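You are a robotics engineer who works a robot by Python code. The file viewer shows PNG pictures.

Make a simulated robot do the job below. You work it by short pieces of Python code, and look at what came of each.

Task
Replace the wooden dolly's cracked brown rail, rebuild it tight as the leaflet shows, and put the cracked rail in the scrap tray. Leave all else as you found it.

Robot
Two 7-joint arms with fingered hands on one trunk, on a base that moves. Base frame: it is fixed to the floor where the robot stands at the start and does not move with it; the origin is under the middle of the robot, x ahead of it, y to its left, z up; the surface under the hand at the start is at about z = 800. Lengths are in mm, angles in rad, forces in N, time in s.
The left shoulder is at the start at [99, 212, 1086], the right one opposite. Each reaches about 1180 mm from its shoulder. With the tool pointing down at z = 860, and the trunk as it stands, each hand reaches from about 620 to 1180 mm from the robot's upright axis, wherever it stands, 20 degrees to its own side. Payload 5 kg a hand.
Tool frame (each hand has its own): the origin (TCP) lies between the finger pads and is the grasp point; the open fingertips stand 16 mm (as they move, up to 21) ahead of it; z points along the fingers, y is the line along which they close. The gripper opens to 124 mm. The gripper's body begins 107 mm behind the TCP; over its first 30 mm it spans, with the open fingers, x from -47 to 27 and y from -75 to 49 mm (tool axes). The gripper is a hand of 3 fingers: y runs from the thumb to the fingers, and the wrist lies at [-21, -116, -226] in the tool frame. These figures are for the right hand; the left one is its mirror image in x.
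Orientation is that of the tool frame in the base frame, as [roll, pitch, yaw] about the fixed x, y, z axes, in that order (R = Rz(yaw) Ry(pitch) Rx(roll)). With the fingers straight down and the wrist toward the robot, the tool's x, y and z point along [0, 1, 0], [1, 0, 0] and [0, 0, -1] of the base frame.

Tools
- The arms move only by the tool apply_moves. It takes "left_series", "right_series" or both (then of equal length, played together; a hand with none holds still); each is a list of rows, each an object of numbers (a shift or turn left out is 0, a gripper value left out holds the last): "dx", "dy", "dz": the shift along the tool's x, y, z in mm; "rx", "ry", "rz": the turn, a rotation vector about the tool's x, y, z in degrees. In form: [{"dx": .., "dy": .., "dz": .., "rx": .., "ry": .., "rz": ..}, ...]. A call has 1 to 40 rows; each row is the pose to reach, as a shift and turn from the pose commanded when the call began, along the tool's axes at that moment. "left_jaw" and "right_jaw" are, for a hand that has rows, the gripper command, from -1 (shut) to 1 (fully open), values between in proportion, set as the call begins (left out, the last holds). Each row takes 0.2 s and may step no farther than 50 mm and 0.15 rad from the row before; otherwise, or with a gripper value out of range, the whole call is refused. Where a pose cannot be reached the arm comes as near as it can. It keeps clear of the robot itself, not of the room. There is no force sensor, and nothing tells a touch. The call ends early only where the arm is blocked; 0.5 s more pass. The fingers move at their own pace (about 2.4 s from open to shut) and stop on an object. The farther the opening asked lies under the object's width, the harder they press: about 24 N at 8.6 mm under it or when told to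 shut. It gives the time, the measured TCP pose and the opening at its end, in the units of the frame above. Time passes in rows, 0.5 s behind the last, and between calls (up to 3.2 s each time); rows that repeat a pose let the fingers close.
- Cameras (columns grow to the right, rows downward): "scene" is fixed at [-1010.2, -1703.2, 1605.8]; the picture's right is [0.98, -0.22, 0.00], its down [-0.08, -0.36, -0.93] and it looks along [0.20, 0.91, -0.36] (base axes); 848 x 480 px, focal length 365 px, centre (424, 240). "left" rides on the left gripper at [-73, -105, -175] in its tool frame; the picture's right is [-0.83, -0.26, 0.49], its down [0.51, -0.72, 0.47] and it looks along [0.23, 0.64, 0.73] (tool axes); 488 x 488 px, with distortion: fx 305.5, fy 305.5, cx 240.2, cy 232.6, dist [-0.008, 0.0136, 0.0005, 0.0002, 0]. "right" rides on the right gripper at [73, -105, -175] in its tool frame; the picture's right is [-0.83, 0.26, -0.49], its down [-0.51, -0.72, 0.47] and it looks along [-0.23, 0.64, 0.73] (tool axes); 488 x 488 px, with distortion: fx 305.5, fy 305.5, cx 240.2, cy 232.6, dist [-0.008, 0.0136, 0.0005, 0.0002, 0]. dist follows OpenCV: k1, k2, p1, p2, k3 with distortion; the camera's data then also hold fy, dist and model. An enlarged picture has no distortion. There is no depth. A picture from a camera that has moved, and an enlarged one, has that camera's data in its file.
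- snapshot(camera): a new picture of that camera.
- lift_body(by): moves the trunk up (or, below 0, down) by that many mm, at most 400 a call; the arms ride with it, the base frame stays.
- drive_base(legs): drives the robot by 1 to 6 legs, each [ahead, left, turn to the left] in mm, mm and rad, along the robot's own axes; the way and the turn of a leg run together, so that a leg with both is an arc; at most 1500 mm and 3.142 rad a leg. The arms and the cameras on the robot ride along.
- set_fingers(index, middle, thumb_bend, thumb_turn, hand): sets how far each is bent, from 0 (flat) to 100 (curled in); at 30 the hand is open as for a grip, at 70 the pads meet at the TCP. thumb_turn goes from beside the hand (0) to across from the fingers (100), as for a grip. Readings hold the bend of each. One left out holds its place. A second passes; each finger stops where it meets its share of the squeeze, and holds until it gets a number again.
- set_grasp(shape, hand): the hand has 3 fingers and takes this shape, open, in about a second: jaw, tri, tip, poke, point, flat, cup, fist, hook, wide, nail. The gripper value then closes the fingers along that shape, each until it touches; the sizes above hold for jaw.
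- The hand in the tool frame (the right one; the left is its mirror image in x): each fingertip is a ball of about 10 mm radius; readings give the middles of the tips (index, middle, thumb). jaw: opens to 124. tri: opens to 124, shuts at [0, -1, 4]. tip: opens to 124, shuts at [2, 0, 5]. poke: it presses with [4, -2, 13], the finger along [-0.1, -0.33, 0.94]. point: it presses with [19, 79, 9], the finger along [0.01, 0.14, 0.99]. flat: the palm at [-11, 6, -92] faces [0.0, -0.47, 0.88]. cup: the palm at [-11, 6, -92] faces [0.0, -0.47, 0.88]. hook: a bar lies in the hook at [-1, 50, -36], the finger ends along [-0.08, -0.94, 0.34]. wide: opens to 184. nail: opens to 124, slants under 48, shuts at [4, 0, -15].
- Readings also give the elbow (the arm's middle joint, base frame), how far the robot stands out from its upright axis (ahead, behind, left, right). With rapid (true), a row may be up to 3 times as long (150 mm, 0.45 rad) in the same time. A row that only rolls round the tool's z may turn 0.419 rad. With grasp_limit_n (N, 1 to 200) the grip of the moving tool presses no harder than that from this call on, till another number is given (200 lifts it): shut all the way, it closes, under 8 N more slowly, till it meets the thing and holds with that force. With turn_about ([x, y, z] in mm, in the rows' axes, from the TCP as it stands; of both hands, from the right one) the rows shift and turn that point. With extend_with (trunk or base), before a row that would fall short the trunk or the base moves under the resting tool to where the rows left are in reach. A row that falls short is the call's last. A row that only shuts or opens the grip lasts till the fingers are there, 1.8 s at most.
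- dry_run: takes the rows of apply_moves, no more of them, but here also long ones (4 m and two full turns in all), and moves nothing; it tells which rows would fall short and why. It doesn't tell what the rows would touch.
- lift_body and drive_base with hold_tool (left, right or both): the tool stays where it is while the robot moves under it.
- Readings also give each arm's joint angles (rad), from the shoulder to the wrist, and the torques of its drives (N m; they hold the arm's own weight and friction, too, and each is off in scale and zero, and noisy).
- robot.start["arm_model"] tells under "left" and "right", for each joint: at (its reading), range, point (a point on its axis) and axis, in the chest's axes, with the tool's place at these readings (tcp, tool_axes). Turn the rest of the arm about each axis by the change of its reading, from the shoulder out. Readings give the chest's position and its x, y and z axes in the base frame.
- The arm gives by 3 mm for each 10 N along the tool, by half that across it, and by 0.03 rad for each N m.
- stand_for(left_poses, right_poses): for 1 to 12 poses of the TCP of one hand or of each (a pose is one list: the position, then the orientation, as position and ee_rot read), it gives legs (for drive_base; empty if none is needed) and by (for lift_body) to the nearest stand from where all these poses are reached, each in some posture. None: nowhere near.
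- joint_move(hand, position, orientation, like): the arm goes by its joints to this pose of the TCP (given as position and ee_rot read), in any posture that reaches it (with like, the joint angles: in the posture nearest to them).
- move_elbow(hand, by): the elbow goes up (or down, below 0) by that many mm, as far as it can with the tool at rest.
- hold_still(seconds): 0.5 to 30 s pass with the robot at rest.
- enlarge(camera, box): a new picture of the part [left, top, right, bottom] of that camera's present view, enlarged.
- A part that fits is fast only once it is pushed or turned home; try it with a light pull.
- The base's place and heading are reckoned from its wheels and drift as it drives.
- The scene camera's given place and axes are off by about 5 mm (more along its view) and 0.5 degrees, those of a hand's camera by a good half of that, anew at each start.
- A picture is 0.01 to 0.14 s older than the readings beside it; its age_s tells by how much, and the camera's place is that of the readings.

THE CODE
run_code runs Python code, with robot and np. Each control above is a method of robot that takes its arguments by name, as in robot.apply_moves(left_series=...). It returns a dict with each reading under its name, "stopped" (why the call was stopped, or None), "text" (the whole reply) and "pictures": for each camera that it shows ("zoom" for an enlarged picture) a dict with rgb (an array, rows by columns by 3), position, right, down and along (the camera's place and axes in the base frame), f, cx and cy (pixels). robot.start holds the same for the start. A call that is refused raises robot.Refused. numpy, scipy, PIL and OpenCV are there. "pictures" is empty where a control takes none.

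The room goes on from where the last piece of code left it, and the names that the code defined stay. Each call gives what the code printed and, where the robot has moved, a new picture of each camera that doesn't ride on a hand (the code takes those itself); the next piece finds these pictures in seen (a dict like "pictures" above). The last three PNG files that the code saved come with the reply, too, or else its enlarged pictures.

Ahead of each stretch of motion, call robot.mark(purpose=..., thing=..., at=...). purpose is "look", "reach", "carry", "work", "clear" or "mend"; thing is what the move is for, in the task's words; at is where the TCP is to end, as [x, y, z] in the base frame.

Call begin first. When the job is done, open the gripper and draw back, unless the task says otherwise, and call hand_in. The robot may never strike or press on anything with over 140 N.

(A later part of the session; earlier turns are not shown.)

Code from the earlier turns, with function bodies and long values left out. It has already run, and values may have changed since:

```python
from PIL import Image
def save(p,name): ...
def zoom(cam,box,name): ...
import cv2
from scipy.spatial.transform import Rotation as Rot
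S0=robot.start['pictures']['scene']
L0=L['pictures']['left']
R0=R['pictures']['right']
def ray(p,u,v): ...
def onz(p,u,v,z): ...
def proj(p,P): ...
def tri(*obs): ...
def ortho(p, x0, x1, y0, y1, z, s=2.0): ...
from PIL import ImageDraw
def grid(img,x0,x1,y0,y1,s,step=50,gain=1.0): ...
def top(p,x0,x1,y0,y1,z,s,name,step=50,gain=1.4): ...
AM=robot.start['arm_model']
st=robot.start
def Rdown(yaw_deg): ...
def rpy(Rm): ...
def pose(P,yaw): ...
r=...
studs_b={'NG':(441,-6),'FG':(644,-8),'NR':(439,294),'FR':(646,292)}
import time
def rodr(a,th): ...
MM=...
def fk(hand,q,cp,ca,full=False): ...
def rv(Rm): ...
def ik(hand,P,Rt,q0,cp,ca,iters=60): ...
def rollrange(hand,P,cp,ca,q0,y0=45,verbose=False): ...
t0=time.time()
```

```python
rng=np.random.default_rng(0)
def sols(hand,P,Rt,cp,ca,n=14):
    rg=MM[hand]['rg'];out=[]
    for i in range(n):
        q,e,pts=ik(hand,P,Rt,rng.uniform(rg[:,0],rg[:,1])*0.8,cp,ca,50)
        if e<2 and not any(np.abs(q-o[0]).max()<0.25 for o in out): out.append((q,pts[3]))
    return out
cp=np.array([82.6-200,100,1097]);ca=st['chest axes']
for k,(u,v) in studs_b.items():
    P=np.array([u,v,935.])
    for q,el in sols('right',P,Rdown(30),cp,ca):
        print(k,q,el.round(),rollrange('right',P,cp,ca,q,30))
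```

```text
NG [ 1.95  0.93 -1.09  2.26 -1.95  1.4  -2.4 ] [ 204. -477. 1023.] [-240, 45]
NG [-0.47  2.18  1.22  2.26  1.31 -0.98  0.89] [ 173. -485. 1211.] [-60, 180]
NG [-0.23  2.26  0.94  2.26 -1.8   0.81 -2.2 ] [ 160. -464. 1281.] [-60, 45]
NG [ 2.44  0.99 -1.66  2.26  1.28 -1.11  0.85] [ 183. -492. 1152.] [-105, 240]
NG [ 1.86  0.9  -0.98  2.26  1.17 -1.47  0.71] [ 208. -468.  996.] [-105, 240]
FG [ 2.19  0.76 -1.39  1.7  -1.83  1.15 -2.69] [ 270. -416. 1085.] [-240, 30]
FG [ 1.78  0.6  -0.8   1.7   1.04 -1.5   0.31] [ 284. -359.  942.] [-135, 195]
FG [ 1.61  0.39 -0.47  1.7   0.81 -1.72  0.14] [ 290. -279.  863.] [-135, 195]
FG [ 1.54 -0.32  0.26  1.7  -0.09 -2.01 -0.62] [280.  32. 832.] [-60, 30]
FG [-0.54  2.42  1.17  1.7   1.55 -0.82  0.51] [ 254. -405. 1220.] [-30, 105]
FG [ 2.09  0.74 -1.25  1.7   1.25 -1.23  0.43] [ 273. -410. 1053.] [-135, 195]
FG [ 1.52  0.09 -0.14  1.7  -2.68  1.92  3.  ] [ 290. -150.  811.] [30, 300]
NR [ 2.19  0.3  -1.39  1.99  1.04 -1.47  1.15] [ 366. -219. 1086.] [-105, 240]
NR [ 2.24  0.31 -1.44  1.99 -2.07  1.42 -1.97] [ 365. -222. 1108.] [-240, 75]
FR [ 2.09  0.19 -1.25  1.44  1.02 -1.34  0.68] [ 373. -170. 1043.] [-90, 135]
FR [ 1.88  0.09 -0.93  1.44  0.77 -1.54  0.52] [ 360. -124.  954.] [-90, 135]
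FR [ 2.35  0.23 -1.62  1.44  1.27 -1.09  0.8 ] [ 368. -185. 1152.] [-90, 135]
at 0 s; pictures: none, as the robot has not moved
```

```python
qR=np.array([2.2,0.75,-1.4,2.0,1.2,-1.2,0.6]); qL=np.array(st['left_joint angles']); qL2=np.array([2.2,0.75,-1.4,2.0,1.2,-1.2,0.6])
def margin(h,q):
    rg=MM[h]['rg'];m=np.minimum(q-rg[:,0],rg[:,1]-q);return round(float(m.min()),2),int(m.argmin())+1
for back,side,up in [(150,130,0),(200,130,0),(170,130,80)]:
    cp=np.array([82.6-back,side,1097+up]); print('---',back,side,up)
    print({k:rollrange('right',np.array([u,v,935.]),cp,ca,qR,30) for k,(u,v) in studs_b.items()})
    print('left',{k:rollrange('left',np.array([u,v,935.]),cp,ca,qL2,-30) for k,(u,v) in studs_b.items()})
    for h,nm,P,y in [('right','peg',(824,-300,900),0),('right','peg',(824,-163,900),0),('right','rib',(546,-140,830),0),('right','rib',(546,-320,830),0),('right','washNR',(440,294,870),0),('right','washNG',(440,-6,870),0),('right','silverN',(440,144,865),0),
        ('left','silverN',(440,144,865),0),('left','silverF',(645,144,865),0),('left','brown',(543,-7,860),-90),('right','brown',(543,-7,860),90),('left','rack',(595,460,840),-90),('left','rack2',(595,580,840),-90),('left','tray',(830,500,850),0)]:
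        q,e,pts=ik(h,np.array(P,float),Rdown(y),qR if h=='right' else qL2,cp,ca,60)
        print(h,nm,round(e,1),margin(h,q),q,pts[3].round())
```

```text
--- 150 130 0
{'NG': [-90, 240], 'FG': [-135, 210], 'NR': [-90, 255], 'FR': [-120, 180]}
left {'NG': [-255, 90], 'FG': [-210, 120], 'NR': [-240, 90], 'FR': [-210, 135]}
right peg 0.0 (0.85, 6) [ 2.04  0.86 -1.19  1.21  1.18 -1.16  0.34] [ 284. -422. 1044.]
right peg 0.0 (0.79, 6) [ 2.06  0.75 -1.24  1.33  1.07 -1.22  0.58] [ 320. -382. 1044.]
right rib 0.0 (0.33, 4) [ 1.91  1.18 -1.3   2.18  0.93 -1.29  1.05] [ 158. -510. 1032.]
right rib 0.0 (0.48, 4) [ 1.82  1.44 -1.22  2.03  1.12 -1.03  0.69] [  41. -552. 1061.]
right washNR 0.0 (0.39, 6) [ 2.37  0.23 -1.69  2.11  1.05 -1.62  1.9 ] [ 417. -156. 1160.]
right washNG 0.0 (0.06, 4) [ 2.13  0.99 -1.47  2.45  0.94 -1.55  1.45] [ 241. -462. 1069.]
right silverN 0.0 (0.18, 4) [ 2.29  0.59 -1.65  2.34  0.97 -1.62  1.75] [ 365. -317. 1121.]
left silverN 0.0 (0.15, 4) [ 2.27  0.66 -1.63  2.37  0.96 -1.61  1.71] [ 348.  607. 1110.]
left silverF 0.0 (0.55, 6) [ 2.13  0.59 -1.48  1.86  0.92 -1.45  1.29] [ 367.  576. 1061.]
left brown 0.0 (0.8, 4) [ 1.98  0.42 -1.28  1.71  1.61 -1.18 -0.35] [391. 507. 996.]
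right brown 0.0 (0.68, 4) [ 1.91  0.9  -1.19  1.83  1.85 -1.26 -0.71] [ 262. -437. 1007.]
left rack 0.0 (0.6, 6) [ 1.89  1.05 -1.17  1.55  1.99 -1.4  -1.12] [ 208.  740. 1016.]
left rack2 0.0 (0.49, 6) [ 1.9   1.12 -1.18  1.38  2.05 -1.51 -1.33] [ 179.  759. 1029.]
left tray 0.0 (0.89, 6) [ 1.99  0.81 -1.23  1.26  1.1  -1.12  0.46] [ 298.  665. 1023.]
--- 200 130 0
{'NG': [-105, 240], 'FG': [-135, 195], 'NR': [-105, 240], 'FR': [-105, 135]}
left {'NG': [-240, 105], 'FG': [-150, 105], 'NR': [-240, 105], 'FR': [-195, 135]}
right peg 0.0 (0.88, 6) [ 2.07  0.73 -1.18  0.98  1.18 -1.13  0.23] [ 275. -377. 1050.]
right peg 0.0 (0.82, 6) [ 2.08  0.64 -1.23  1.12  1.08 -1.18  0.48] [ 301. -340. 1047.]
right rib 0.0 (0.46, 4) [ 1.92  1.1  -1.3   2.05  0.94 -1.27  0.99] [ 138. -493. 1027.]
right rib 0.0 (0.61, 4) [ 1.84  1.34 -1.22  1.91  1.13 -1.05  0.64] [  34. -540. 1047.]
right washNR 0.0 (0.41, 6) [ 2.32  0.25 -1.66  2.01  1.02 -1.59  1.78] [ 368. -166. 1140.]
right washNG 0.0 (0.18, 4) [ 2.11  0.96 -1.44  2.33  0.94 -1.51  1.37] [ 203. -452. 1063.]
right silverN 0.0 (0.29, 4) [ 2.25  0.59 -1.61  2.23  0.95 -1.58  1.64] [ 315. -320. 1104.]
left silverN 0.0 (0.26, 4) [ 2.23  0.66 -1.59  2.26  0.94 -1.57  1.6 ] [ 298.  608. 1095.]
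left silverF 0.0 (0.6, 6) [ 2.11  0.54 -1.44  1.72  0.91 -1.41  1.19] [ 326.  557. 1052.]
left brown 0.0 (0.78, 2) [ 1.99  0.38 -1.27  1.56  1.64 -1.2  -0.46] [348. 486. 998.]
right brown 0.0 (0.71, 6) [ 1.93  0.83 -1.19  1.68  1.86 -1.3  -0.78] [ 238. -412. 1005.]
left rack 0.0 (0.56, 6) [ 1.93  0.95 -1.18  1.38  1.98 -1.45 -1.18] [ 197.  711. 1015.]
left rack2 0.0 (0.45, 6) [ 1.95  1.01 -1.2   1.2   2.03 -1.56 -1.39] [ 176.  729. 1028.]
left tray 0.0 (0.92, 6) [ 2.02  0.69 -1.22  1.04  1.12 -1.09  0.34] [ 285.  620. 1027.]
--- 170 130 80
{'NG': [-90, 240], 'FG': [-135, 210], 'NR': [-105, 255], 'FR': [-120, 180]}
left {'NG': [-255, 105], 'FG': [-210, 120], 'NR': [-240, 90], 'FR': [-210, 135]}
right peg 0.0 (0.97, 6) [ 1.96  0.81 -1.21  1.13  1.16 -1.04  0.32] [ 275. -406. 1094.]
right peg 0.0 (0.9, 6) [ 1.97  0.71 -1.26  1.26  1.02 -1.11  0.57] [ 306. -368. 1089.]
right rib 0.0 (0.41, 4) [ 1.79  1.13 -1.34  2.1   0.79 -1.18  1.07] [ 146. -501. 1079.]
right rib 0.0 (0.56, 4) [ 1.73  1.39 -1.28  1.95  1.01 -0.92  0.73] [  42. -546. 1119.]
right washNR 0.0 (0.4, 6) [ 2.21  0.23 -1.74  2.06  0.88 -1.61  1.87] [ 402. -158. 1163.]
right washNG 0.0 (0.12, 4) [ 1.95  0.97 -1.49  2.39  0.75 -1.49  1.43] [ 218. -458. 1094.]
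right silverN 0.0 (0.23, 4) [ 2.11  0.59 -1.67  2.28  0.78 -1.59  1.71] [ 344. -319. 1125.]
left silverN 0.0 (0.21, 4) [ 2.09  0.66 -1.64  2.31  0.76 -1.58  1.66] [ 325.  608. 1116.]
left silverF 0.0 (0.62, 6) [ 2.    0.57 -1.47  1.8   0.79 -1.39  1.27] [ 344.  568. 1083.]
left brown 0.0 (0.81, 2) [ 1.89  0.41 -1.32  1.64  1.56 -1.11 -0.44] [ 363.  500. 1036.]
right brown 0.0 (0.75, 4) [ 1.83  0.87 -1.23  1.76  1.79 -1.19 -0.8 ] [ 243. -426. 1054.]
left rack 0.0 (0.67, 6) [ 1.79  0.99 -1.18  1.46  1.95 -1.34 -1.21] [ 199.  725. 1064.]
left rack2 0.0 (0.56, 6) [ 1.8   1.06 -1.17  1.29  2.01 -1.45 -1.43] [ 176.  743. 1077.]
left tray 0.0 (1.01, 6) [ 1.91  0.75 -1.24  1.15  1.07 -1.    0.43] [ 289.  645. 1071.]
at 0 s; pictures: none, as the robot has not moved
```

```python
robot.mark(purpose='reach',thing="wooden dolly's casters",at=[547,-94,1009])
r=robot.drive_base(legs=[[-160,153,-0.267]])
print(r['text'])
def snap(cam): return robot.snapshot(camera=cam)['pictures'][cam]
L1=snap('left');R1=snap('right');save(L1,'l.png');save(R1,'r.png')
cur=r
```

```text
time: 2.4
left_position: [550.0, 71.5, 1009.9]
left_ee_rot: [3.141, -0.001, 1.301]
left_gripper_width: 123.5
left_shape: jaw
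left_bend: [30.0, 30.0, 30.0, 97.0]
left_fingertips: [[-8.2, 71.0, 3.9], [15.1, 71.2, 4.6], [0.4, -72.4, 1.7]]
left_joint angles: [1.848, 0.579, -0.787, 2.136, 0.899, -2.011, 1.07]
left_joint torques: [37.02, 3.98, 12.85, 0.75, -0.95, 0.63, -0.19]
left_elbow: [462.1, 473.9, 965.8]
right_position: [276.1, -386.5, 1029.0]
right_ee_rot: [3.14, -0.001, 1.3]
right_gripper_width: 123.6
right_shape: jaw
right_bend: [30.0, 30.0, 30.0, 97.0]
right_fingertips: [[9.1, 71.3, 3.4], [-15.8, 72.1, 5.3], [-0.3, -71.8, 2.0]]
right_joint angles: [1.044, 2.152, -0.295, 2.306, 1.696, -0.798, 0.665]
right_joint torques: [9.1, 30.98, 15.96, -8.25, -0.54, 0.73, 0.3]
right_elbow: [-273.8, -429.9, 1331.8]
trunk travel left (down, up): [-275.0, 288.0]
robot x, y, heading: [-138.4, 172.2, -0.268]
stands out: [784.0, 297.0, 545.0, 712.0]
chest position: [-57.2, 149.6, 1097.9]
chest axes: [[0.7783, -0.2155, -0.5897], [0.2667, 0.9638, -0.0003], [0.5684, -0.157, 0.8076]]
at 2 s; pictures: scene, l.png, r.png
```

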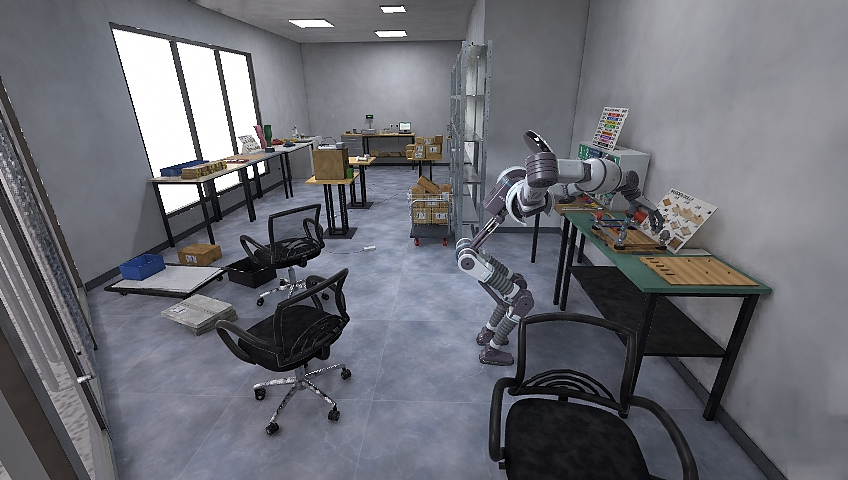

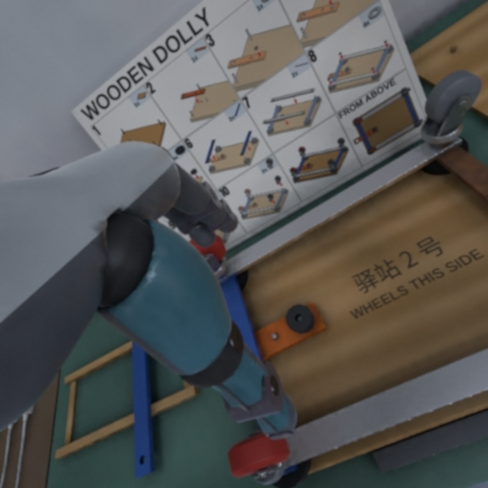

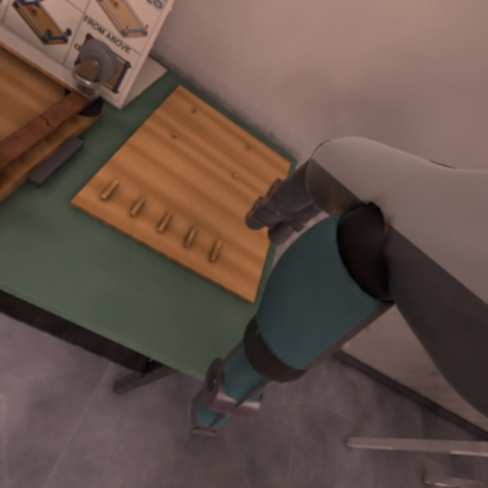

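```python
A1=zoom('left',[398,62,488,182],'a.png')
A2=zoom('right',[50,25,140,125],'b.png')
A3=zoom('left',[220,398,320,488],'c.png')
print(A1['rgb'].shape,A2['rgb'].shape,A3['rgb'].shape)
```

```text
(488, 488, 3) (488, 488, 3) (488, 488, 3)
at 2 s; pictures: a.png, b.png, c.png
```

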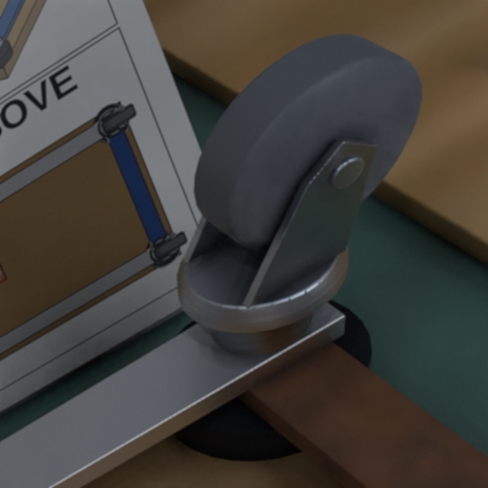

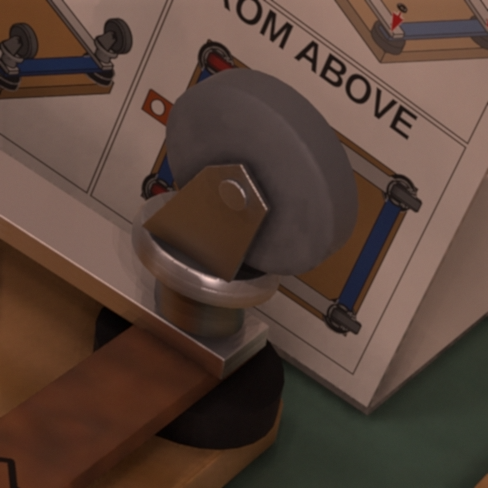

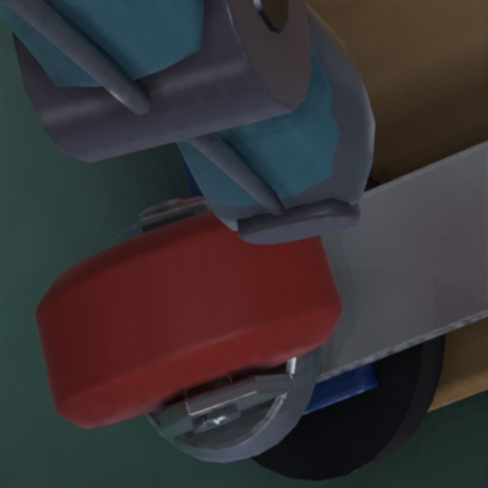

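```python
B1=zoom('left',[300,20,430,160],'a.png')
B2=zoom('left',[200,80,350,230],'b.png')
B3=zoom('scene',[590,195,690,255],'c.png')
```

```text
at 2 s; pictures: a.png, b.png, c.png
```

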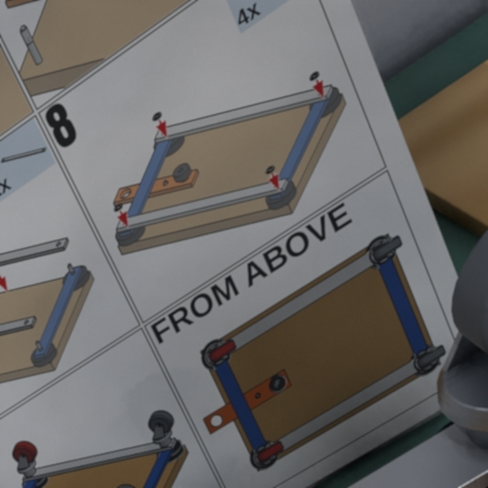

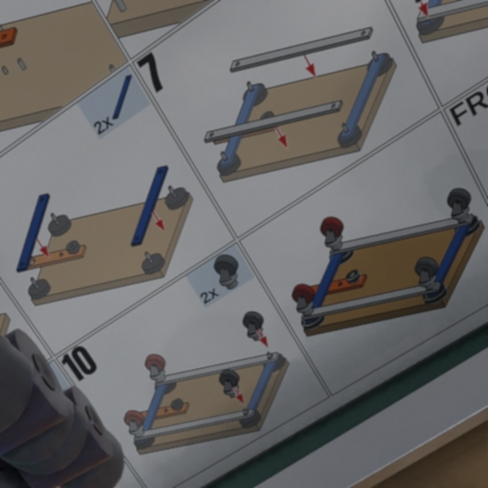

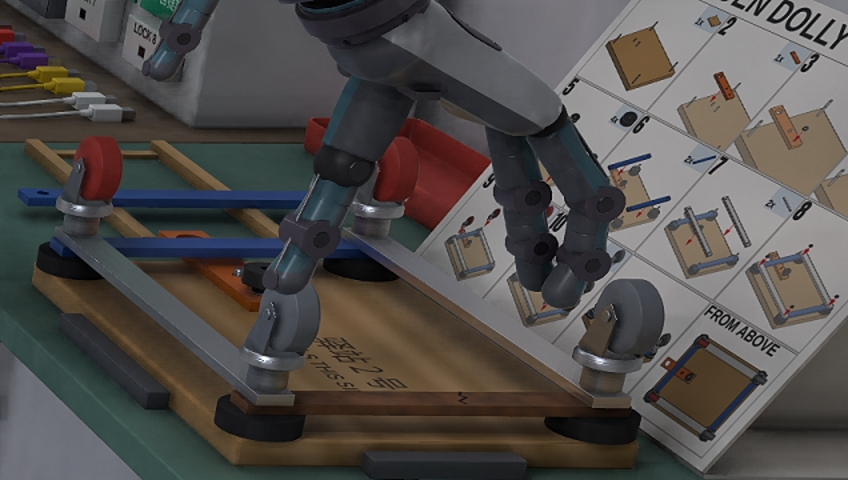

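```python
HD=-0.268
Bm=np.array([[np.cos(HD),-np.sin(HD),0],[np.sin(HD),np.cos(HD),0],[0,0,1]]) # bench axes in base frame
def tb(P): return Bm.T@np.array(P,float)
def fb(P): return Bm@np.array(P,float)
def T(nm,*o):
    X,e=tri(*o);print(nm,tb(X),e);return tb(X)
T('axle',(A1,347,172),(A2,232,193))
T('rail corner top near',(A1,345,317),(A2,222,362))
T('rail corner bot near',(A1,343,335),(A2,220,379))
T('rail corner top far',(A1,327,304),(A2,268,326))
T('fork top l',(A1,342,141),(A2,208,165))
T('fork top r',(A1,377,146),(A2,243,164))
T('leaflet corner',(A2,368,413),(R0,76,206))
T('knob L0/L1',(L0,385,458),(L1,300,318))
T('stud2 L0/L1',(L0,341,457),(L1,274,336))
T('peg1',(R1,175,135),(L1,453,49))
T('peg1',(R1,175,135),(R0,137,249))
T('board corner',(R1,180,85),(R0,175,177))
def orthoB(p,x0,x1,y0,y1,z,s=2.0):
    xs=np.arange(x1,x0,-1/s); ys=np.arange(y1,y0,-1/s)
    X,Y=np.meshgrid(xs,ys,indexing='ij')
    P=np.stack([X.ravel(),Y.ravel(),np.full(X.size,z)],1)@Bm.T
    uv=proj(p,P).reshape(X.shape+(2,)).astype(np.float32)
    return cv2.remap(p['rgb'].astype(np.uint8),uv[...,0],uv[...,1],cv2.INTER_CUBIC)
def top(p,x0,x1,y0,y1,z,s,name,step=50,gain=1.4):
    grid(orthoB(p,x0,x1,y0,y1,z,s),x0,x1,y0,y1,s,step,gain).save(name)
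top(L1,380,800,-100,660,860,1.4,'a.png')
top(R1,380,900,-420,100,818,1.6,'b.png')
```

```text
axle [639.23 -42.25 910.23] [1.5, 1.5]
rail corner top near [641.92 -45.95 852.84] [1.4, 1.4]
rail corner bot near [642.29 -45.83 845.64] [1.7, 1.7]
rail corner top far [653.88 -48.1  856.53] [7.8, 7.8]
fork top l [635.4  -38.61 920.63] [1.9, 1.9]
fork top r [634.41 -45.07 921.51] [3.6, 3.6]
leaflet corner [718.82 -61.19 803.03] [3.5, 3.5]
knob L0/L1 [541.68 215.36 847.58] [1.7, 1.7]
stud2 L0/L1 [541.72 255.98 834.56] [1.0, 1.0]
peg1 [ 798.93 -161.14  794.76] [30.6, 30.6]
peg1 [ 724.6  -162.91  817.94] [3.9, 3.9]
board corner [ 869.33 -111.25  817.77] [2.6, 2.6]
at 2 s; pictures: a.png, b.png
```

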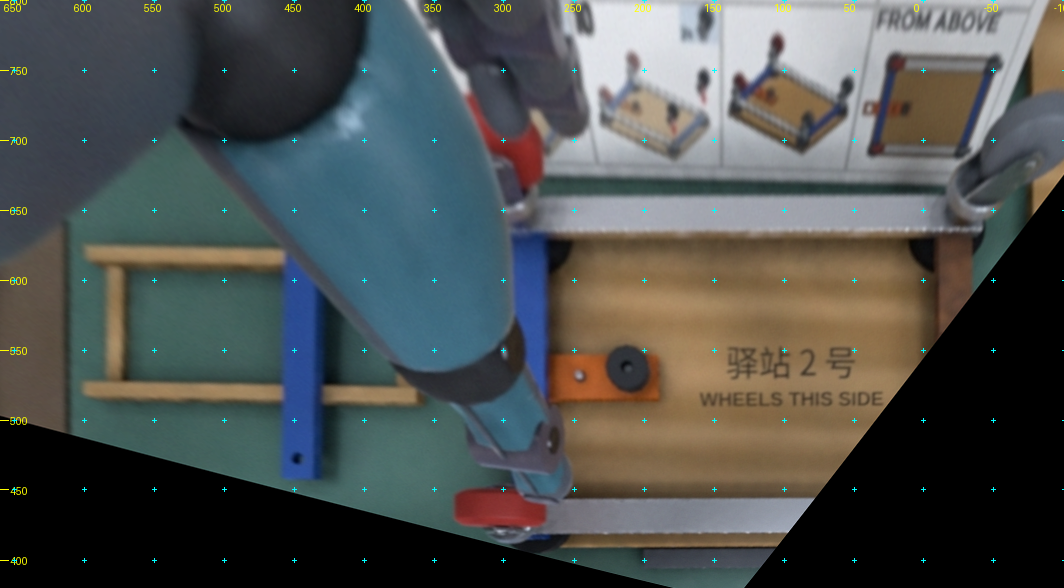

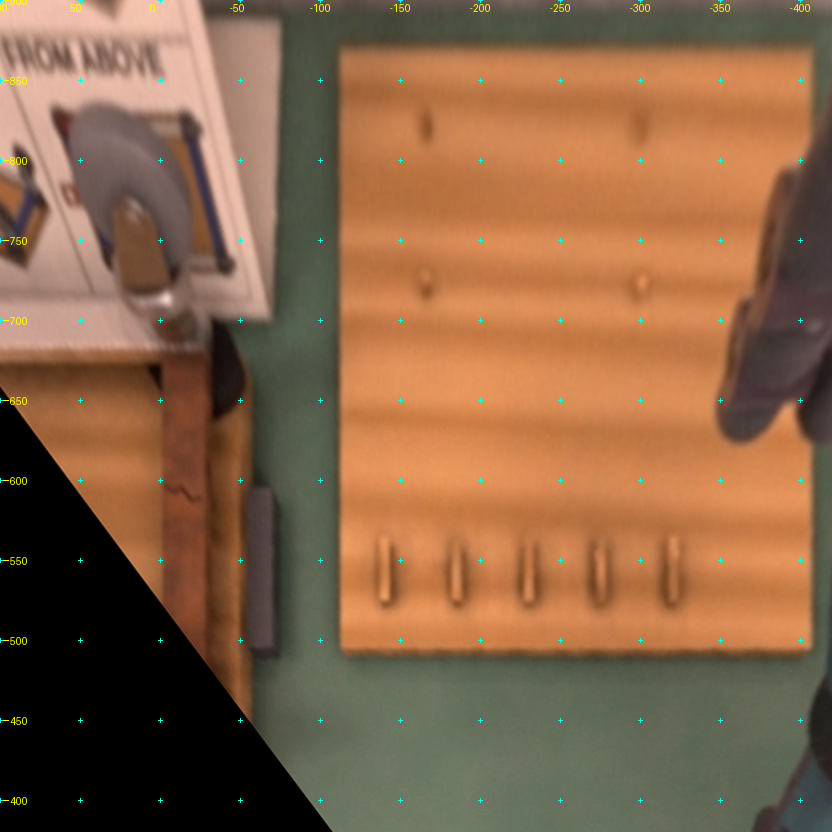

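```python
def RB(yaw): return Bm@Rdown(yaw)
def meas(h,r=None):
    r=r or cur
    return np.array(r[h+'_position'],float),Rot.from_euler('xyz',r[h+'_ee_rot']).as_matrix()
def chest(r=None):
    r=r or cur
    return np.array(r['chest position']),np.array(r['chest axes'])
cp,ca=chest()
Pt=fb([425,-60,1025])
q1,e,pts=ik('right',Pt,RB(0),qR,cp,ca,80);print(q1,e,tb(pts[3]))
q0=np.array(cur['right_joint angles'])
for t in np.linspace(0,1,9):
    P,Rt,pts,_=fk('right',q0+(q1-q0)*t,cp,ca,True);print(round(t,2),tb(P),tb(Rt[:,2]),tb(pts[3]))
print(tb(cur['left_position']))
```

```text
[ 2.33  1.07 -1.26  2.35  1.29 -1.63  1.23] 5.392640207733813e-13 [ 176.18 -486.49 1130.29]
0.0 [ 367.89 -298.47 1028.59] [ 0.  0. -1.] [-150.37 -488.07 1332.61]
0.12 [ 360.96 -302.68 1010.99] [-0.    0.09 -1.  ] [-157.28 -520.35 1266.4 ]
0.25 [ 362.87 -289.99  992.91] [-0.02  0.17 -0.98] [-143.41 -543.62 1202.54]
0.38 [ 371.8  -263.44  979.21] [-0.03  0.23 -0.97] [-110.57 -557.48 1147.18]
0.5 [ 384.7  -226.87  972.89] [-0.06  0.25 -0.97] [ -62.28 -561.73 1105.63]
0.62 [ 398.39 -184.44  975.01] [-0.07  0.24 -0.97] [  -3.49 -556.41 1081.83]
0.75 [ 410.4  -140.23  985.15] [-0.07  0.19 -0.98] [  59.95 -541.77 1078.05]
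0.88 [ 419.38  -97.82 1002.19] [-0.05  0.11 -0.99] [ 121.83 -518.25 1094.69]
1.0 [ 425.  -60. 1025.] [-0. -0. -1.] [ 176.18 -486.49 1130.29]
[ 511.43  214.59 1009.9 ]
at 2 s; pictures: none, as the robot has not moved
```

```python
robot.mark(purpose='reach',thing='near grey caster',at=[float(x) for x in Pt])
r=robot.joint_move(hand='right',position=[float(x) for x in Pt],orientation=[float(x) for x in rpy(RB(0))],like=[float(x) for x in q1])
cur=r;print(r['text'])
CMD={'right':(Pt.copy(),RB(0)),'left':meas('left')}
R2=snap('right');L2=snap('left');save(R2,'r.png');save(L2,'l.png')
print(tb(cur['right_position']))
```

```text
time: 7.2
left_position: [549.8, 71.2, 1009.5]
left_ee_rot: [3.141, -0.001, 1.301]
left_gripper_width: 123.5
left_shape: jaw
left_bend: [30.0, 30.0, 30.0, 97.0]
left_fingertips: [[-8.2, 71.0, 3.9], [15.1, 71.2, 4.6], [0.4, -72.4, 1.7]]
left_joint angles: [1.85, 0.581, -0.792, 2.136, 0.901, -2.005, 1.072]
left_joint torques: [37.73, 3.48, 12.85, 1.98, -0.78, 0.21, -0.32]
left_elbow: [462.6, 474.0, 968.0]
right_position: [393.2, -170.1, 1026.0]
right_ee_rot: [-3.138, -0.007, 1.301]
right_gripper_width: 123.6
right_shape: jaw
right_bend: [30.0, 30.0, 30.0, 97.0]
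right_fingertips: [[9.1, 71.3, 3.4], [-15.8, 72.1, 5.3], [-0.3, -71.8, 2.0]]
right_joint angles: [2.271, 1.061, -1.197, 2.351, 1.283, -1.658, 1.229]
right_joint torques: [25.52, -1.29, 17.6, -4.3, -1.18, 0.42, 0.19]
right_elbow: [47.4, -517.7, 1120.2]
trunk travel left (down, up): [-275.0, 288.0]
robot x, y, heading: [-138.5, 172.4, -0.268]
stands out: [784.0, 297.0, 546.0, 696.0]
chest position: [-57.5, 149.9, 1098.6]
chest axes: [[0.7786, -0.2155, -0.5894], [0.2668, 0.9638, 0.0], [0.568, -0.1572, 0.8079]]
[ 424.21  -59.91 1026.  ]
at 7 s; pictures: scene, r.png, l.png
```

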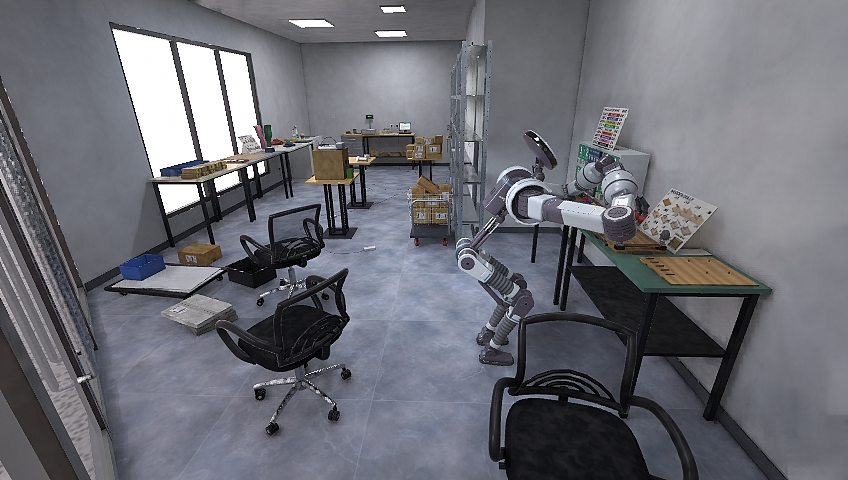

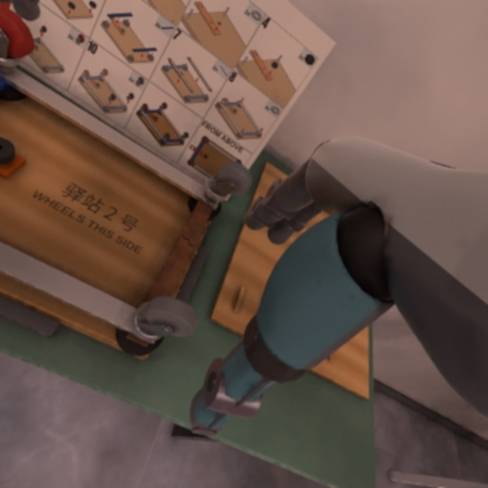

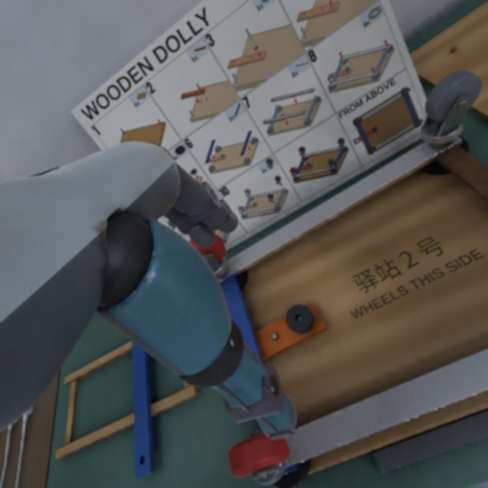

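```python
C1=zoom('right',[110,280,200,370],'a.png')
C2=zoom('right',[180,145,262,227],'b.png')
top(R2,380,720,-120,330,852,2.2,'c.png')
```

```text
at 7 s; pictures: a.png, b.png, c.png
```

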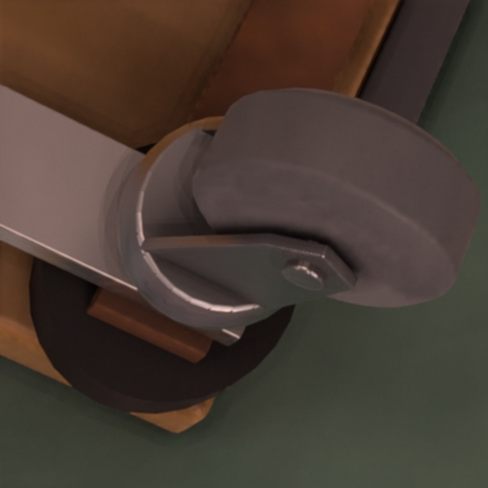

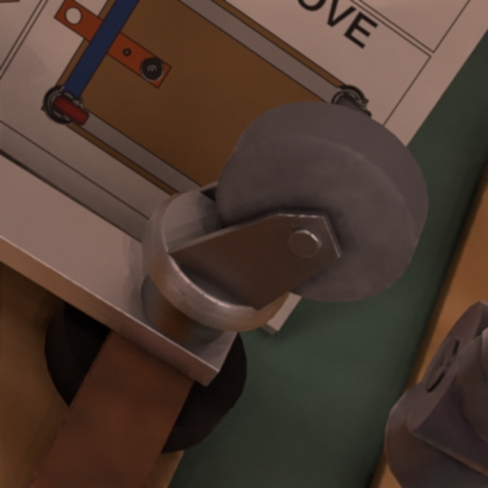

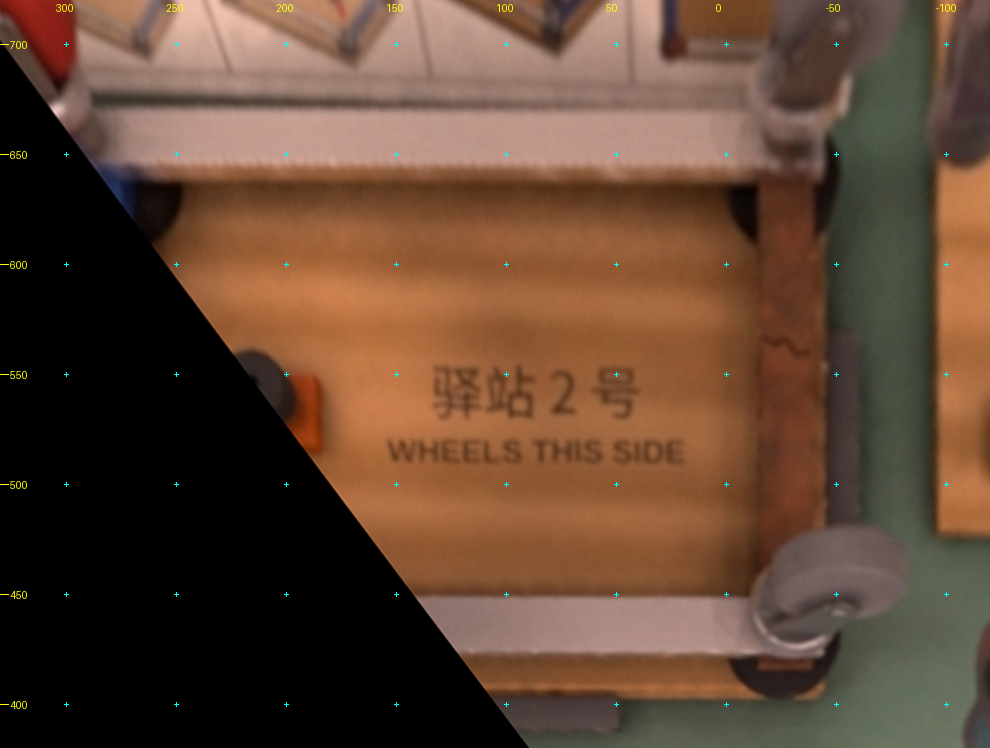

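```python
VIEWS={}
def hires(cam,name,n=3,box=(0,0,488,488)):
    l,t,r_,b=box; w=(r_-l)/n; ny=int(round((b-t)/w)); s=488/w
    out=np.zeros((488*ny,488*n,3),np.uint8); p0=None
    for i in range(ny):
        for j in range(n):
            bx=[l+j*w,t+i*w,l+(j+1)*w,t+(i+1)*w]
            z=robot.enlarge(camera=cam,box=[float(x) for x in bx])['pictures']['zoom']
            if p0 is None: p0={k:v for k,v in z.items() if k!='rgb'}
            k=p0['f']/z['f']
            M=np.array([[k,0,p0['cx']-k*z['cx']-j*488],[0,k,p0['cy']-k*z['cy']-i*488]])
            out[i*488:(i+1)*488,j*488:(j+1)*488]=cv2.warpAffine(z['rgb'].astype(np.uint8),M,(488,488),flags=cv2.INTER_LINEAR,borderMode=cv2.BORDER_REPLICATE)
    p0['rgb']=out;p0['cam']=cam;p0['tool']=meas(cam)
    VIEWS[name]=p0;return p0
t0=time.time()
H1=hires('right','R2',4);H2=hires('left','L2',4);print(time.time()-t0,H1['f'],H1['cx'],H1['cy'])
T('axle FG',(A1,347,172),(A2,232,193),(C2,305,243))
T('corner',(A1,345,317),(A2,222,362),(C2,216,371))
print('axle NG',tb(onz(C1,303,275,910)))
def circ(c,r,ax=2,n=60):
    t=np.linspace(0,2*np.pi,n);c=np.array(c,float);e=np.eye(3);a,b=[e[i] for i in range(3) if i!=ax]
    return c+r*(np.outer(np.cos(t),a)+np.outer(np.sin(t),b))
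def overlay(p,curves,name=None,gain=1.3,crop=None):
    im=Image.fromarray(np.clip(p['rgb']*gain,0,255).astype(np.uint8));d=ImageDraw.Draw(im)
    for c in curves:
        uv=proj(p,np.atleast_2d(np.array(c))@Bm.T)
        if len(uv)==1: u,v=uv[0];d.line([(u-5,v),(u+5,v)],fill=(255,255,0));d.line([(u,v-5),(u,v+5)],fill=(255,255,0))
        else: d.line([tuple(x) for x in uv],fill=(0,255,0),width=1)
    if crop: im=im.crop(crop)
    if name: im.save(name)
    return im
def caster(u,v,z0=853):
    return [circ([u,v,z0],12),circ([u,v,z0+16],20),circ([u,v,z0+22],20),circ([u-9,v-12,z0+57],25,0),circ([u+9,v-12,z0+57],25,0),circ([u,v,z0-18],25)]
def tile(ims,name,cols=None):
    cols=cols or len(ims);w=max(i.width for i in ims);h=max(i.height for i in ims)
    o=Image.new('RGB',(w*cols,h*((len(ims)+cols-1)//cols)))
    for k,i in enumerate(ims):o.paste(i,(k%cols*w,k//cols*h))
    o.save(name)
tile([overlay(p,caster(655,-30)) for p in(A1,A2,C2)]+[overlay(C1,caster(436,-28))],'a.png',2)
```

```text
31.97950315475464 1222.2 960.3 930.3
axle FG [639.54 -41.83 910.35] [1.7, 1.3, 0.9]
corner [642.35 -45.35 852.91] [1.7, 1.3, 1.2]
axle NG [420.52 -40.39 910.  ]
at 7 s; pictures: a.png
```

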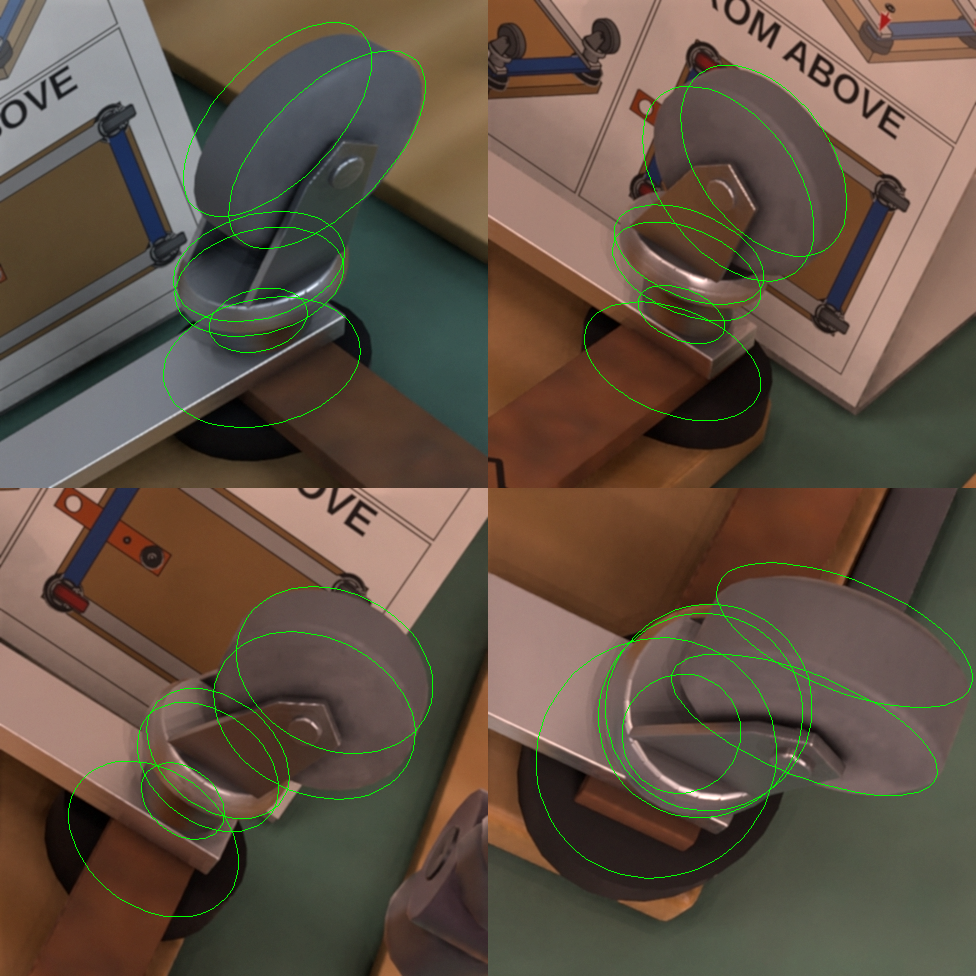

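```python
from scipy.spatial.transform import Slerp
def jaw(w): return float(np.clip(w/62-1,-1,1))
def rows_of(h,poses):
    P0,R0_=CMD[h];out=[]
    for P,Rt in poses:
        d=R0_.T@(P-P0);w=np.degrees(Rot.from_matrix(R0_.T@Rt).as_rotvec())
        out.append(dict(zip(('dx','dy','dz','rx','ry','rz'),[round(float(x),3) for x in np.r_[d,w]])))
    return out
def yaw_of(Rt):
    y=Bm.T@Rt[:,1];return np.degrees(np.arctan2(y[1],y[0]))
def line(a,b,step=35,astep=8,n=None):
    (P0,R0_),(P1,R1_)=a,b;w=Rot.from_matrix(R0_.T@R1_).as_rotvec()
    n=n or int(max(1,np.ceil(np.linalg.norm(P1-P0)/step),np.ceil(np.degrees(np.linalg.norm(w))/astep)))
    return [(P0+(P1-P0)*t,R0_@Rot.from_rotvec(w*t).as_matrix()) for t in np.arange(1,n+1)/n]
def PB(u,v,z,yaw): return (fb([u,v,z]),RB(yaw))
def show(h,r=None):
    r=r or cur;P,Rt=meas(h,r);Pc,Rc=CMD[h]
    print(h,'t',r['time'],'P',tb(P),'yaw %.1f'%yaw_of(Rt),'dP',tb(P-Pc),'dR',np.degrees(tb(rv(Rt@Rc.T))),'w',r[h+'_gripper_width'],'bend',r[h+'_bend'],'stop',r['stopped'])
def go(h,poses,w=None,quiet=False,**kw):
    global cur
    assert len(poses)<=40,len(poses)
    a={h+'_series':rows_of(h,poses)}
    if w is not None: a[h+'_jaw']=jaw(w)
    r=robot.apply_moves(**a,**kw);cur=r;CMD[h]=poses[-1]
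    if not quiet: show(h)
    if r['stopped']: print(r['text'])
    return r
def dry(h,poses):
    r=robot.dry_run(**{h+'_series':rows_of(h,poses)});print(r['text'][:700]);return r
def mark(p,t,P): robot.mark(purpose=p,thing=t,at=[round(float(x),1) for x in P])
def arc(start,c,deg,dz=0,astep=8):
    P0,R0_=start;n=int(np.ceil(abs(deg)/astep));c=fb([c[0],c[1],0]);out=[]
    for t in np.arange(1,n+1)/n:
        Rz=Rot.from_euler('z',deg*t,degrees=True).as_matrix()
        out.append((c+Rz@(P0-c)+np.array([0,0,dz*t]),Rz@R0_))
    return out
NG=np.array([435.,-29]);FG=np.array([654.,-30])
g=PB(435,-39,922,0)
p=line(CMD['right'],PB(435,-39,965,0),step=14)
dry('right',p+line(p[-1],g,step=15)+arc(g,NG,180))
mark('reach','near grey caster',g[0])
go('right',p,w=60)
D1=zoom('right',[150,240,310,400],'a.png')
overlay(D1,caster(*NG),'b.png');print(cur['right_fingertips'],cur['right_joint angles'])
```

```text
every row is in reach
right fingertips at the last pose, as now bent (base frame): [[344.0, -123.0, 918.0], [349.0, -99.0, 917.0], [484.0, -153.0, 920.0]]
right t 8.6 P [433.95 -38.36 964.7 ] yaw -0.2 dP [-1.05  0.64 -0.3 ] dR [-0.29  0.26 -0.16] w 66.5 bend [49.0, 50.0, 47.0, 100.0] stop None
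[[7.4, 42.3, 5.0], [-15.3, 41.0, 5.1], [0.0, -43.2, 4.0]] [2.19, 1.023, -1.272, 2.374, 1.148, -1.618, 1.288]
at 9 s; pictures: scene, a.png, b.png
```

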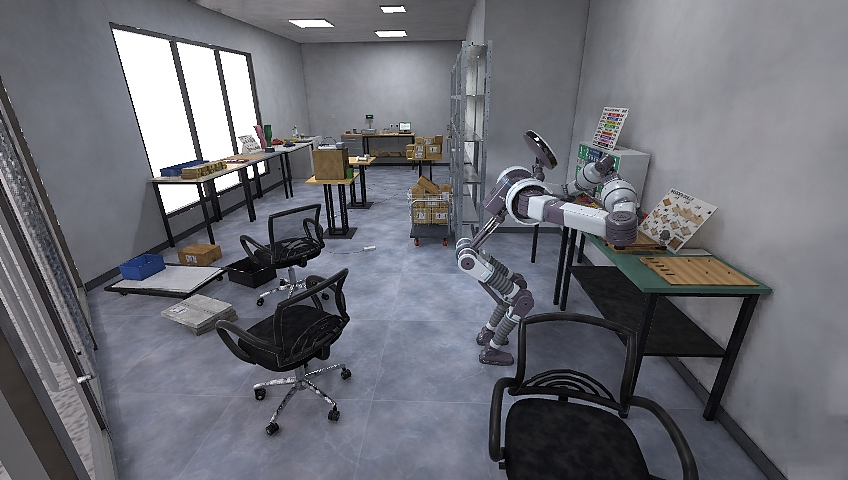

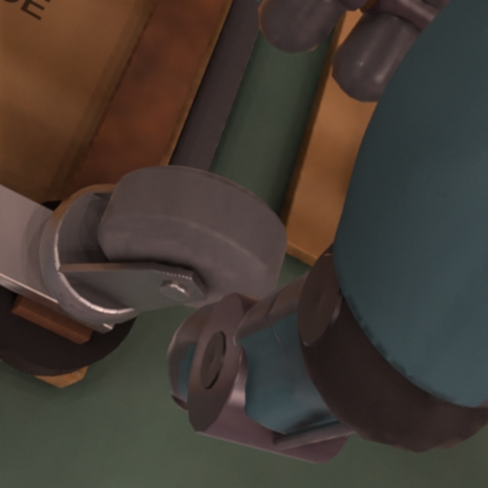

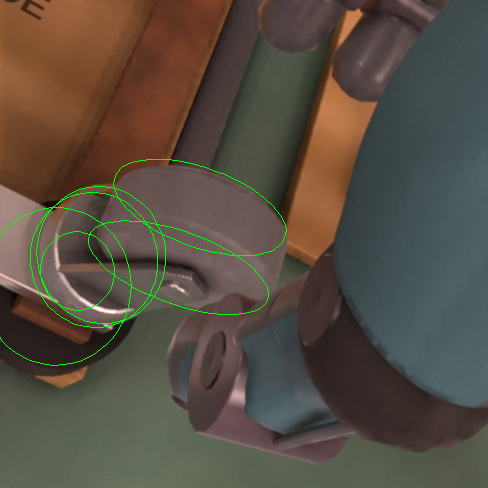

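```python
H3=hires('right','R3',4)
for nm,p,cam in [('R1',R1,'right')]:
    pass
from scipy.optimize import least_squares
sift=cv2.SIFT_create(nfeatures=4000,contrastThreshold=0.015)
def feats(p):
    if 'kp' not in p:
        g=cv2.cvtColor(p['rgb'].astype(np.uint8),cv2.COLOR_RGB2GRAY)
        g=cv2.createCLAHE(2.0,(6,6)).apply(cv2.GaussianBlur(g,(0,0),1.0))
        kp,de=sift.detectAndCompute(g,None);p['kp']=np.array([k.pt for k in kp]);p['de']=de
    return p['kp'],p['de']
def match(a,b,tol=4):
    ka,da=feats(a);kb,db=feats(b);out=[]
    for m,n in cv2.BFMatcher().knnMatch(da,db,k=2):
        if m.distance<0.8*n.distance:
            X,e=tri((a,*ka[m.queryIdx]),(b,*kb[m.trainIdx]));Xb=tb(X)
            if max(e)<tol and 790<Xb[2]<1100 and 380<Xb[0]<950 and (Xb[2]<860 or Xb[0]>705): out.append((m.queryIdx,m.trainIdx,X))
    return out
for a,b in [('R2','R3'),('R2','L2'),('R3','L2')]:
    print(a,b,len(match(VIEWS[a],VIEWS[b])))
Image.fromarray(H3['rgb']).resize((976,976)).save('a.png')
```

```text
R2 R3 981
R2 L2 620
R3 L2 551
at 9 s; pictures: a.png
```

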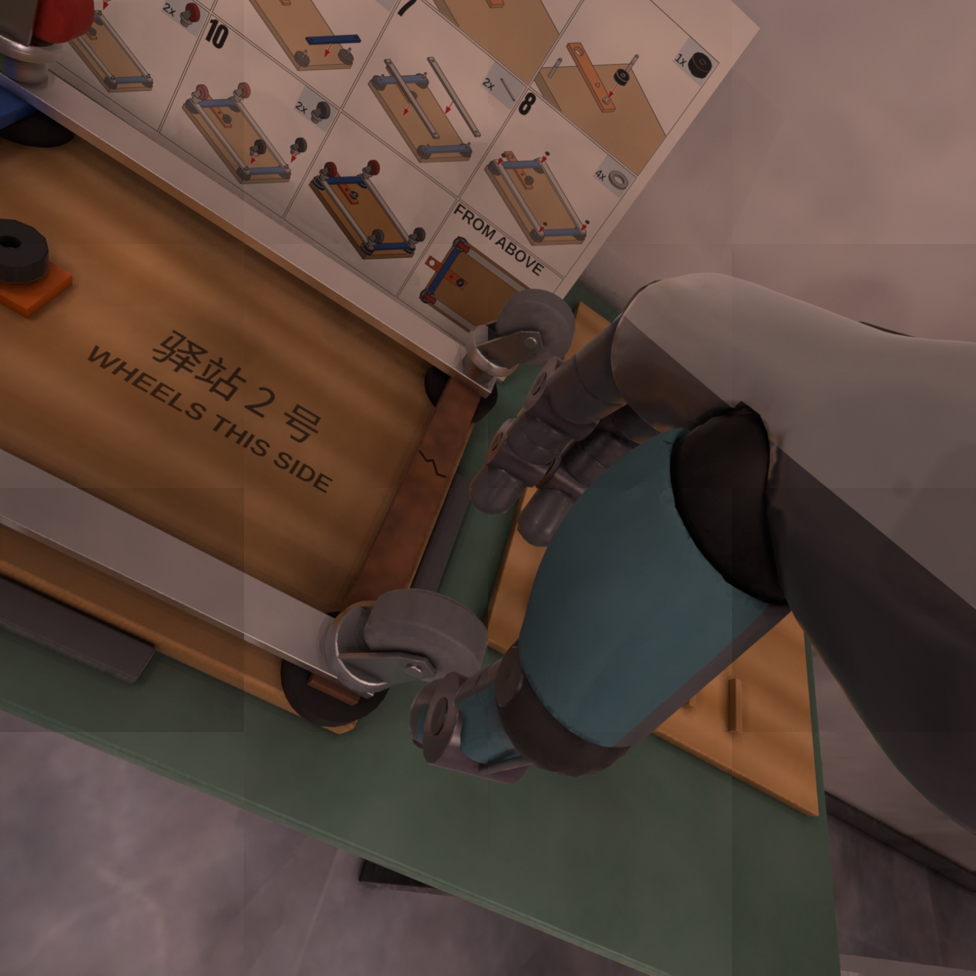

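```python
def camR(p):
    M=np.stack([p['right'],p['down'],p['along']],1).astype(float);U,_,Vt=np.linalg.svd(M);return U@Vt
CAL={'right':np.zeros(6),'left':np.zeros(6)}
def fix(p,cam,dv=None,cal=None):
    c=(cal or CAL)[cam];Rm=camR(p);t=np.array(p['position'],float)+Rm@c[:3];Rm=Rm@Rot.from_rotvec(c[3:]).as_matrix()
    if dv is not None:
        tcp=p['tool'][0];Q=Rot.from_rotvec(dv[3:]).as_matrix();t=tcp+Q@(t-tcp)+dv[:3];Rm=Q@Rm
    q=dict(p);q.update(position=t,right=Rm[:,0],down=Rm[:,1],along=Rm[:,2]);return q
MATCH={}
def tracks(names,maxn=500):
    par={}
    def f(x):
        while par.setdefault(x,x)!=x: x=par[x]
        return x
    for i,a in enumerate(names):
        for b in names[i+1:]:
            if (a,b) not in MATCH: MATCH[a,b]=match(VIEWS[a],VIEWS[b])
            for ia,ib,X in MATCH[a,b]: par[f((a,ia))]=f((b,ib))
    g={}
    for x in list(par): g.setdefault(f(x),[]).append(x)
    tr=[t for t in g.values() if len({n for n,_ in t})==len(t)]
    tr=[[(n,*VIEWS[n]['kp'][i]) for n,i in t] for t in tr]
    # spread: cap per view and cell
    tr.sort(key=lambda t:-len(t));cnt={};out=[]
    for t in tr:
        ks=[(n,int(u//150),int(v//150)) for n,u,v in t]
        if min(cnt.get(k,0) for k in ks)<6:
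            out.append(t)
            for k in ks:cnt[k]=cnt.get(k,0)+1
    return out
MANUAL=[]
DV={}
def bundle(names,sp=0.3,sr=0.001):
    tr=tracks(names)+[t for t in MANUAL if all(n in names for n,_,_ in t)]
    vi=np.array([names.index(n) for t in tr for n,_,_ in t]);pi=np.array([k for k,t in enumerate(tr) for _ in t])
    xy=np.array([[(u-VIEWS[n]['cx'])/VIEWS[n]['f'],(v-VIEWS[n]['cy'])/VIEWS[n]['f'],1] for t in tr for n,u,v in t]);xy/=np.linalg.norm(xy,axis=1)[:,None]
    N=len(tr);w=np.ones(len(vi))
    def res(x,ret=False):
        cal={'right':x[:6],'left':x[6:12]};ps=[fix(VIEWS[n],VIEWS[n]['cam'],x[12+6*i:18+6*i],cal) for i,n in enumerate(names)]
        Rs=np.array([np.stack([p['right'],p['down'],p['along']],1) for p in ps]);os_=np.array([p['position'] for p in ps])
        d=np.einsum('nij,nj->ni',Rs[vi],xy);o=os_[vi];M=(np.eye(3)-d[:,:,None]*d[:,None,:]);Mw=M*w[:,None,None]
        A=np.zeros((N,3,3));b=np.zeros((N,3));np.add.at(A,pi,Mw);np.add.at(b,pi,np.einsum('nij,nj->ni',Mw,o))
        X=np.linalg.solve(A+1e-9*np.eye(3),b[...,None])[...,0];v=X[pi]-o
        e=np.einsum('nij,nj->ni',M,v)/np.linalg.norm(v,axis=1)[:,None]*1222
        if ret:return np.linalg.norm(e,axis=1),X
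        sig=np.r_[np.tile([2]*3+[0.004]*3,2),np.tile([sp]*3+[sr]*3,len(names))]
        return np.r_[(e*w[:,None]).ravel()/1.0,x/sig]
    x=np.r_[CAL['right'],CAL['left'],np.zeros(6*len(names))];sc=np.tile([1,1,1,.003,.003,.003],len(names)+2)
    for thr in(12,4,2,1.5):
        e,X=res(x,True);bad=np.zeros(N);np.maximum.at(bad,pi,e);w=1/np.sqrt(1+(bad[pi]/thr)**4)
        s=least_squares(res,x,x_scale=sc,max_nfev=8);x=s.x
    e,X=res(x,True);sd=np.sqrt(np.diag(np.linalg.inv(s.jac.T@s.jac)))
    CAL['right']=x[:6].copy();CAL['left']=x[6:12].copy()
    for i,n in enumerate(names):DV[n]=x[12+6*i:18+6*i].copy()
    k=np.array([1,1,1,57.3,57.3,57.3])
    print('tracks',N,'median px',np.median(e).round(2));print('R',x[:6]*k,'+-',sd[:6]*k);print('L',x[6:12]*k,'+-',sd[6:12]*k)
    for i,n in enumerate(names):print(n,DV[n]*k,int((vi==i).sum()))
    return tr,X
def V(n): return fix(VIEWS[n],VIEWS[n]['cam'],DV.get(n))
tr,X=bundle(['R2','L2','R3'])
def fv(p,n):
    q=dict(p);w=V(n);q.update({k:w[k] for k in('position','right','down','along')});return q
T('axle NG',(fv(C1,'R2'),303,275),(fv(D1,'R3'),178,289))
T('axle FG',(fv(A1,'L2'),347,172),(fv(C2,'R2'),305,243),(fix(A2,'right'),232,193))
print(tb(onz(fv(C1,'R2'),303,275,910)),tb(onz(fv(D1,'R3'),178,289,910)))
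Xb=X@Bm;m=(Xb[:,0]<640)&(Xb[:,2]<840);print('deck z',np.median(Xb[m,2]),m.sum())
```

```text
tracks 489 median px 0.16
R [ 0.02  1.15 -0.6  -0.03  0.11 -0.21] +- [1.48 1.57 1.45 0.17 0.16 0.16]
L [-0.78 -0.81  0.68  0.19  0.16 -0.02] +- [1.57 1.49 1.46 0.16 0.17 0.16]
R2 [-0.02 -0.58 -0.23 -0.01  0.    0.03] 472
L2 [ 0.03  0.    0.01 -0.01  0.   -0.01] 364
R3 [-0.01  0.58  0.23 -0.    0.   -0.02] 435
axle NG [416.56 -40.58 919.15] [0.3, 0.3]
axle FG [639.24 -43.15 909.96] [0.3, 0.4, 0.2]
[419.4  -42.41 910.  ] [420.43 -43.65 910.  ]
deck z 826.4851902897119 118
at 9 s; pictures: none, as the robot has not moved
```

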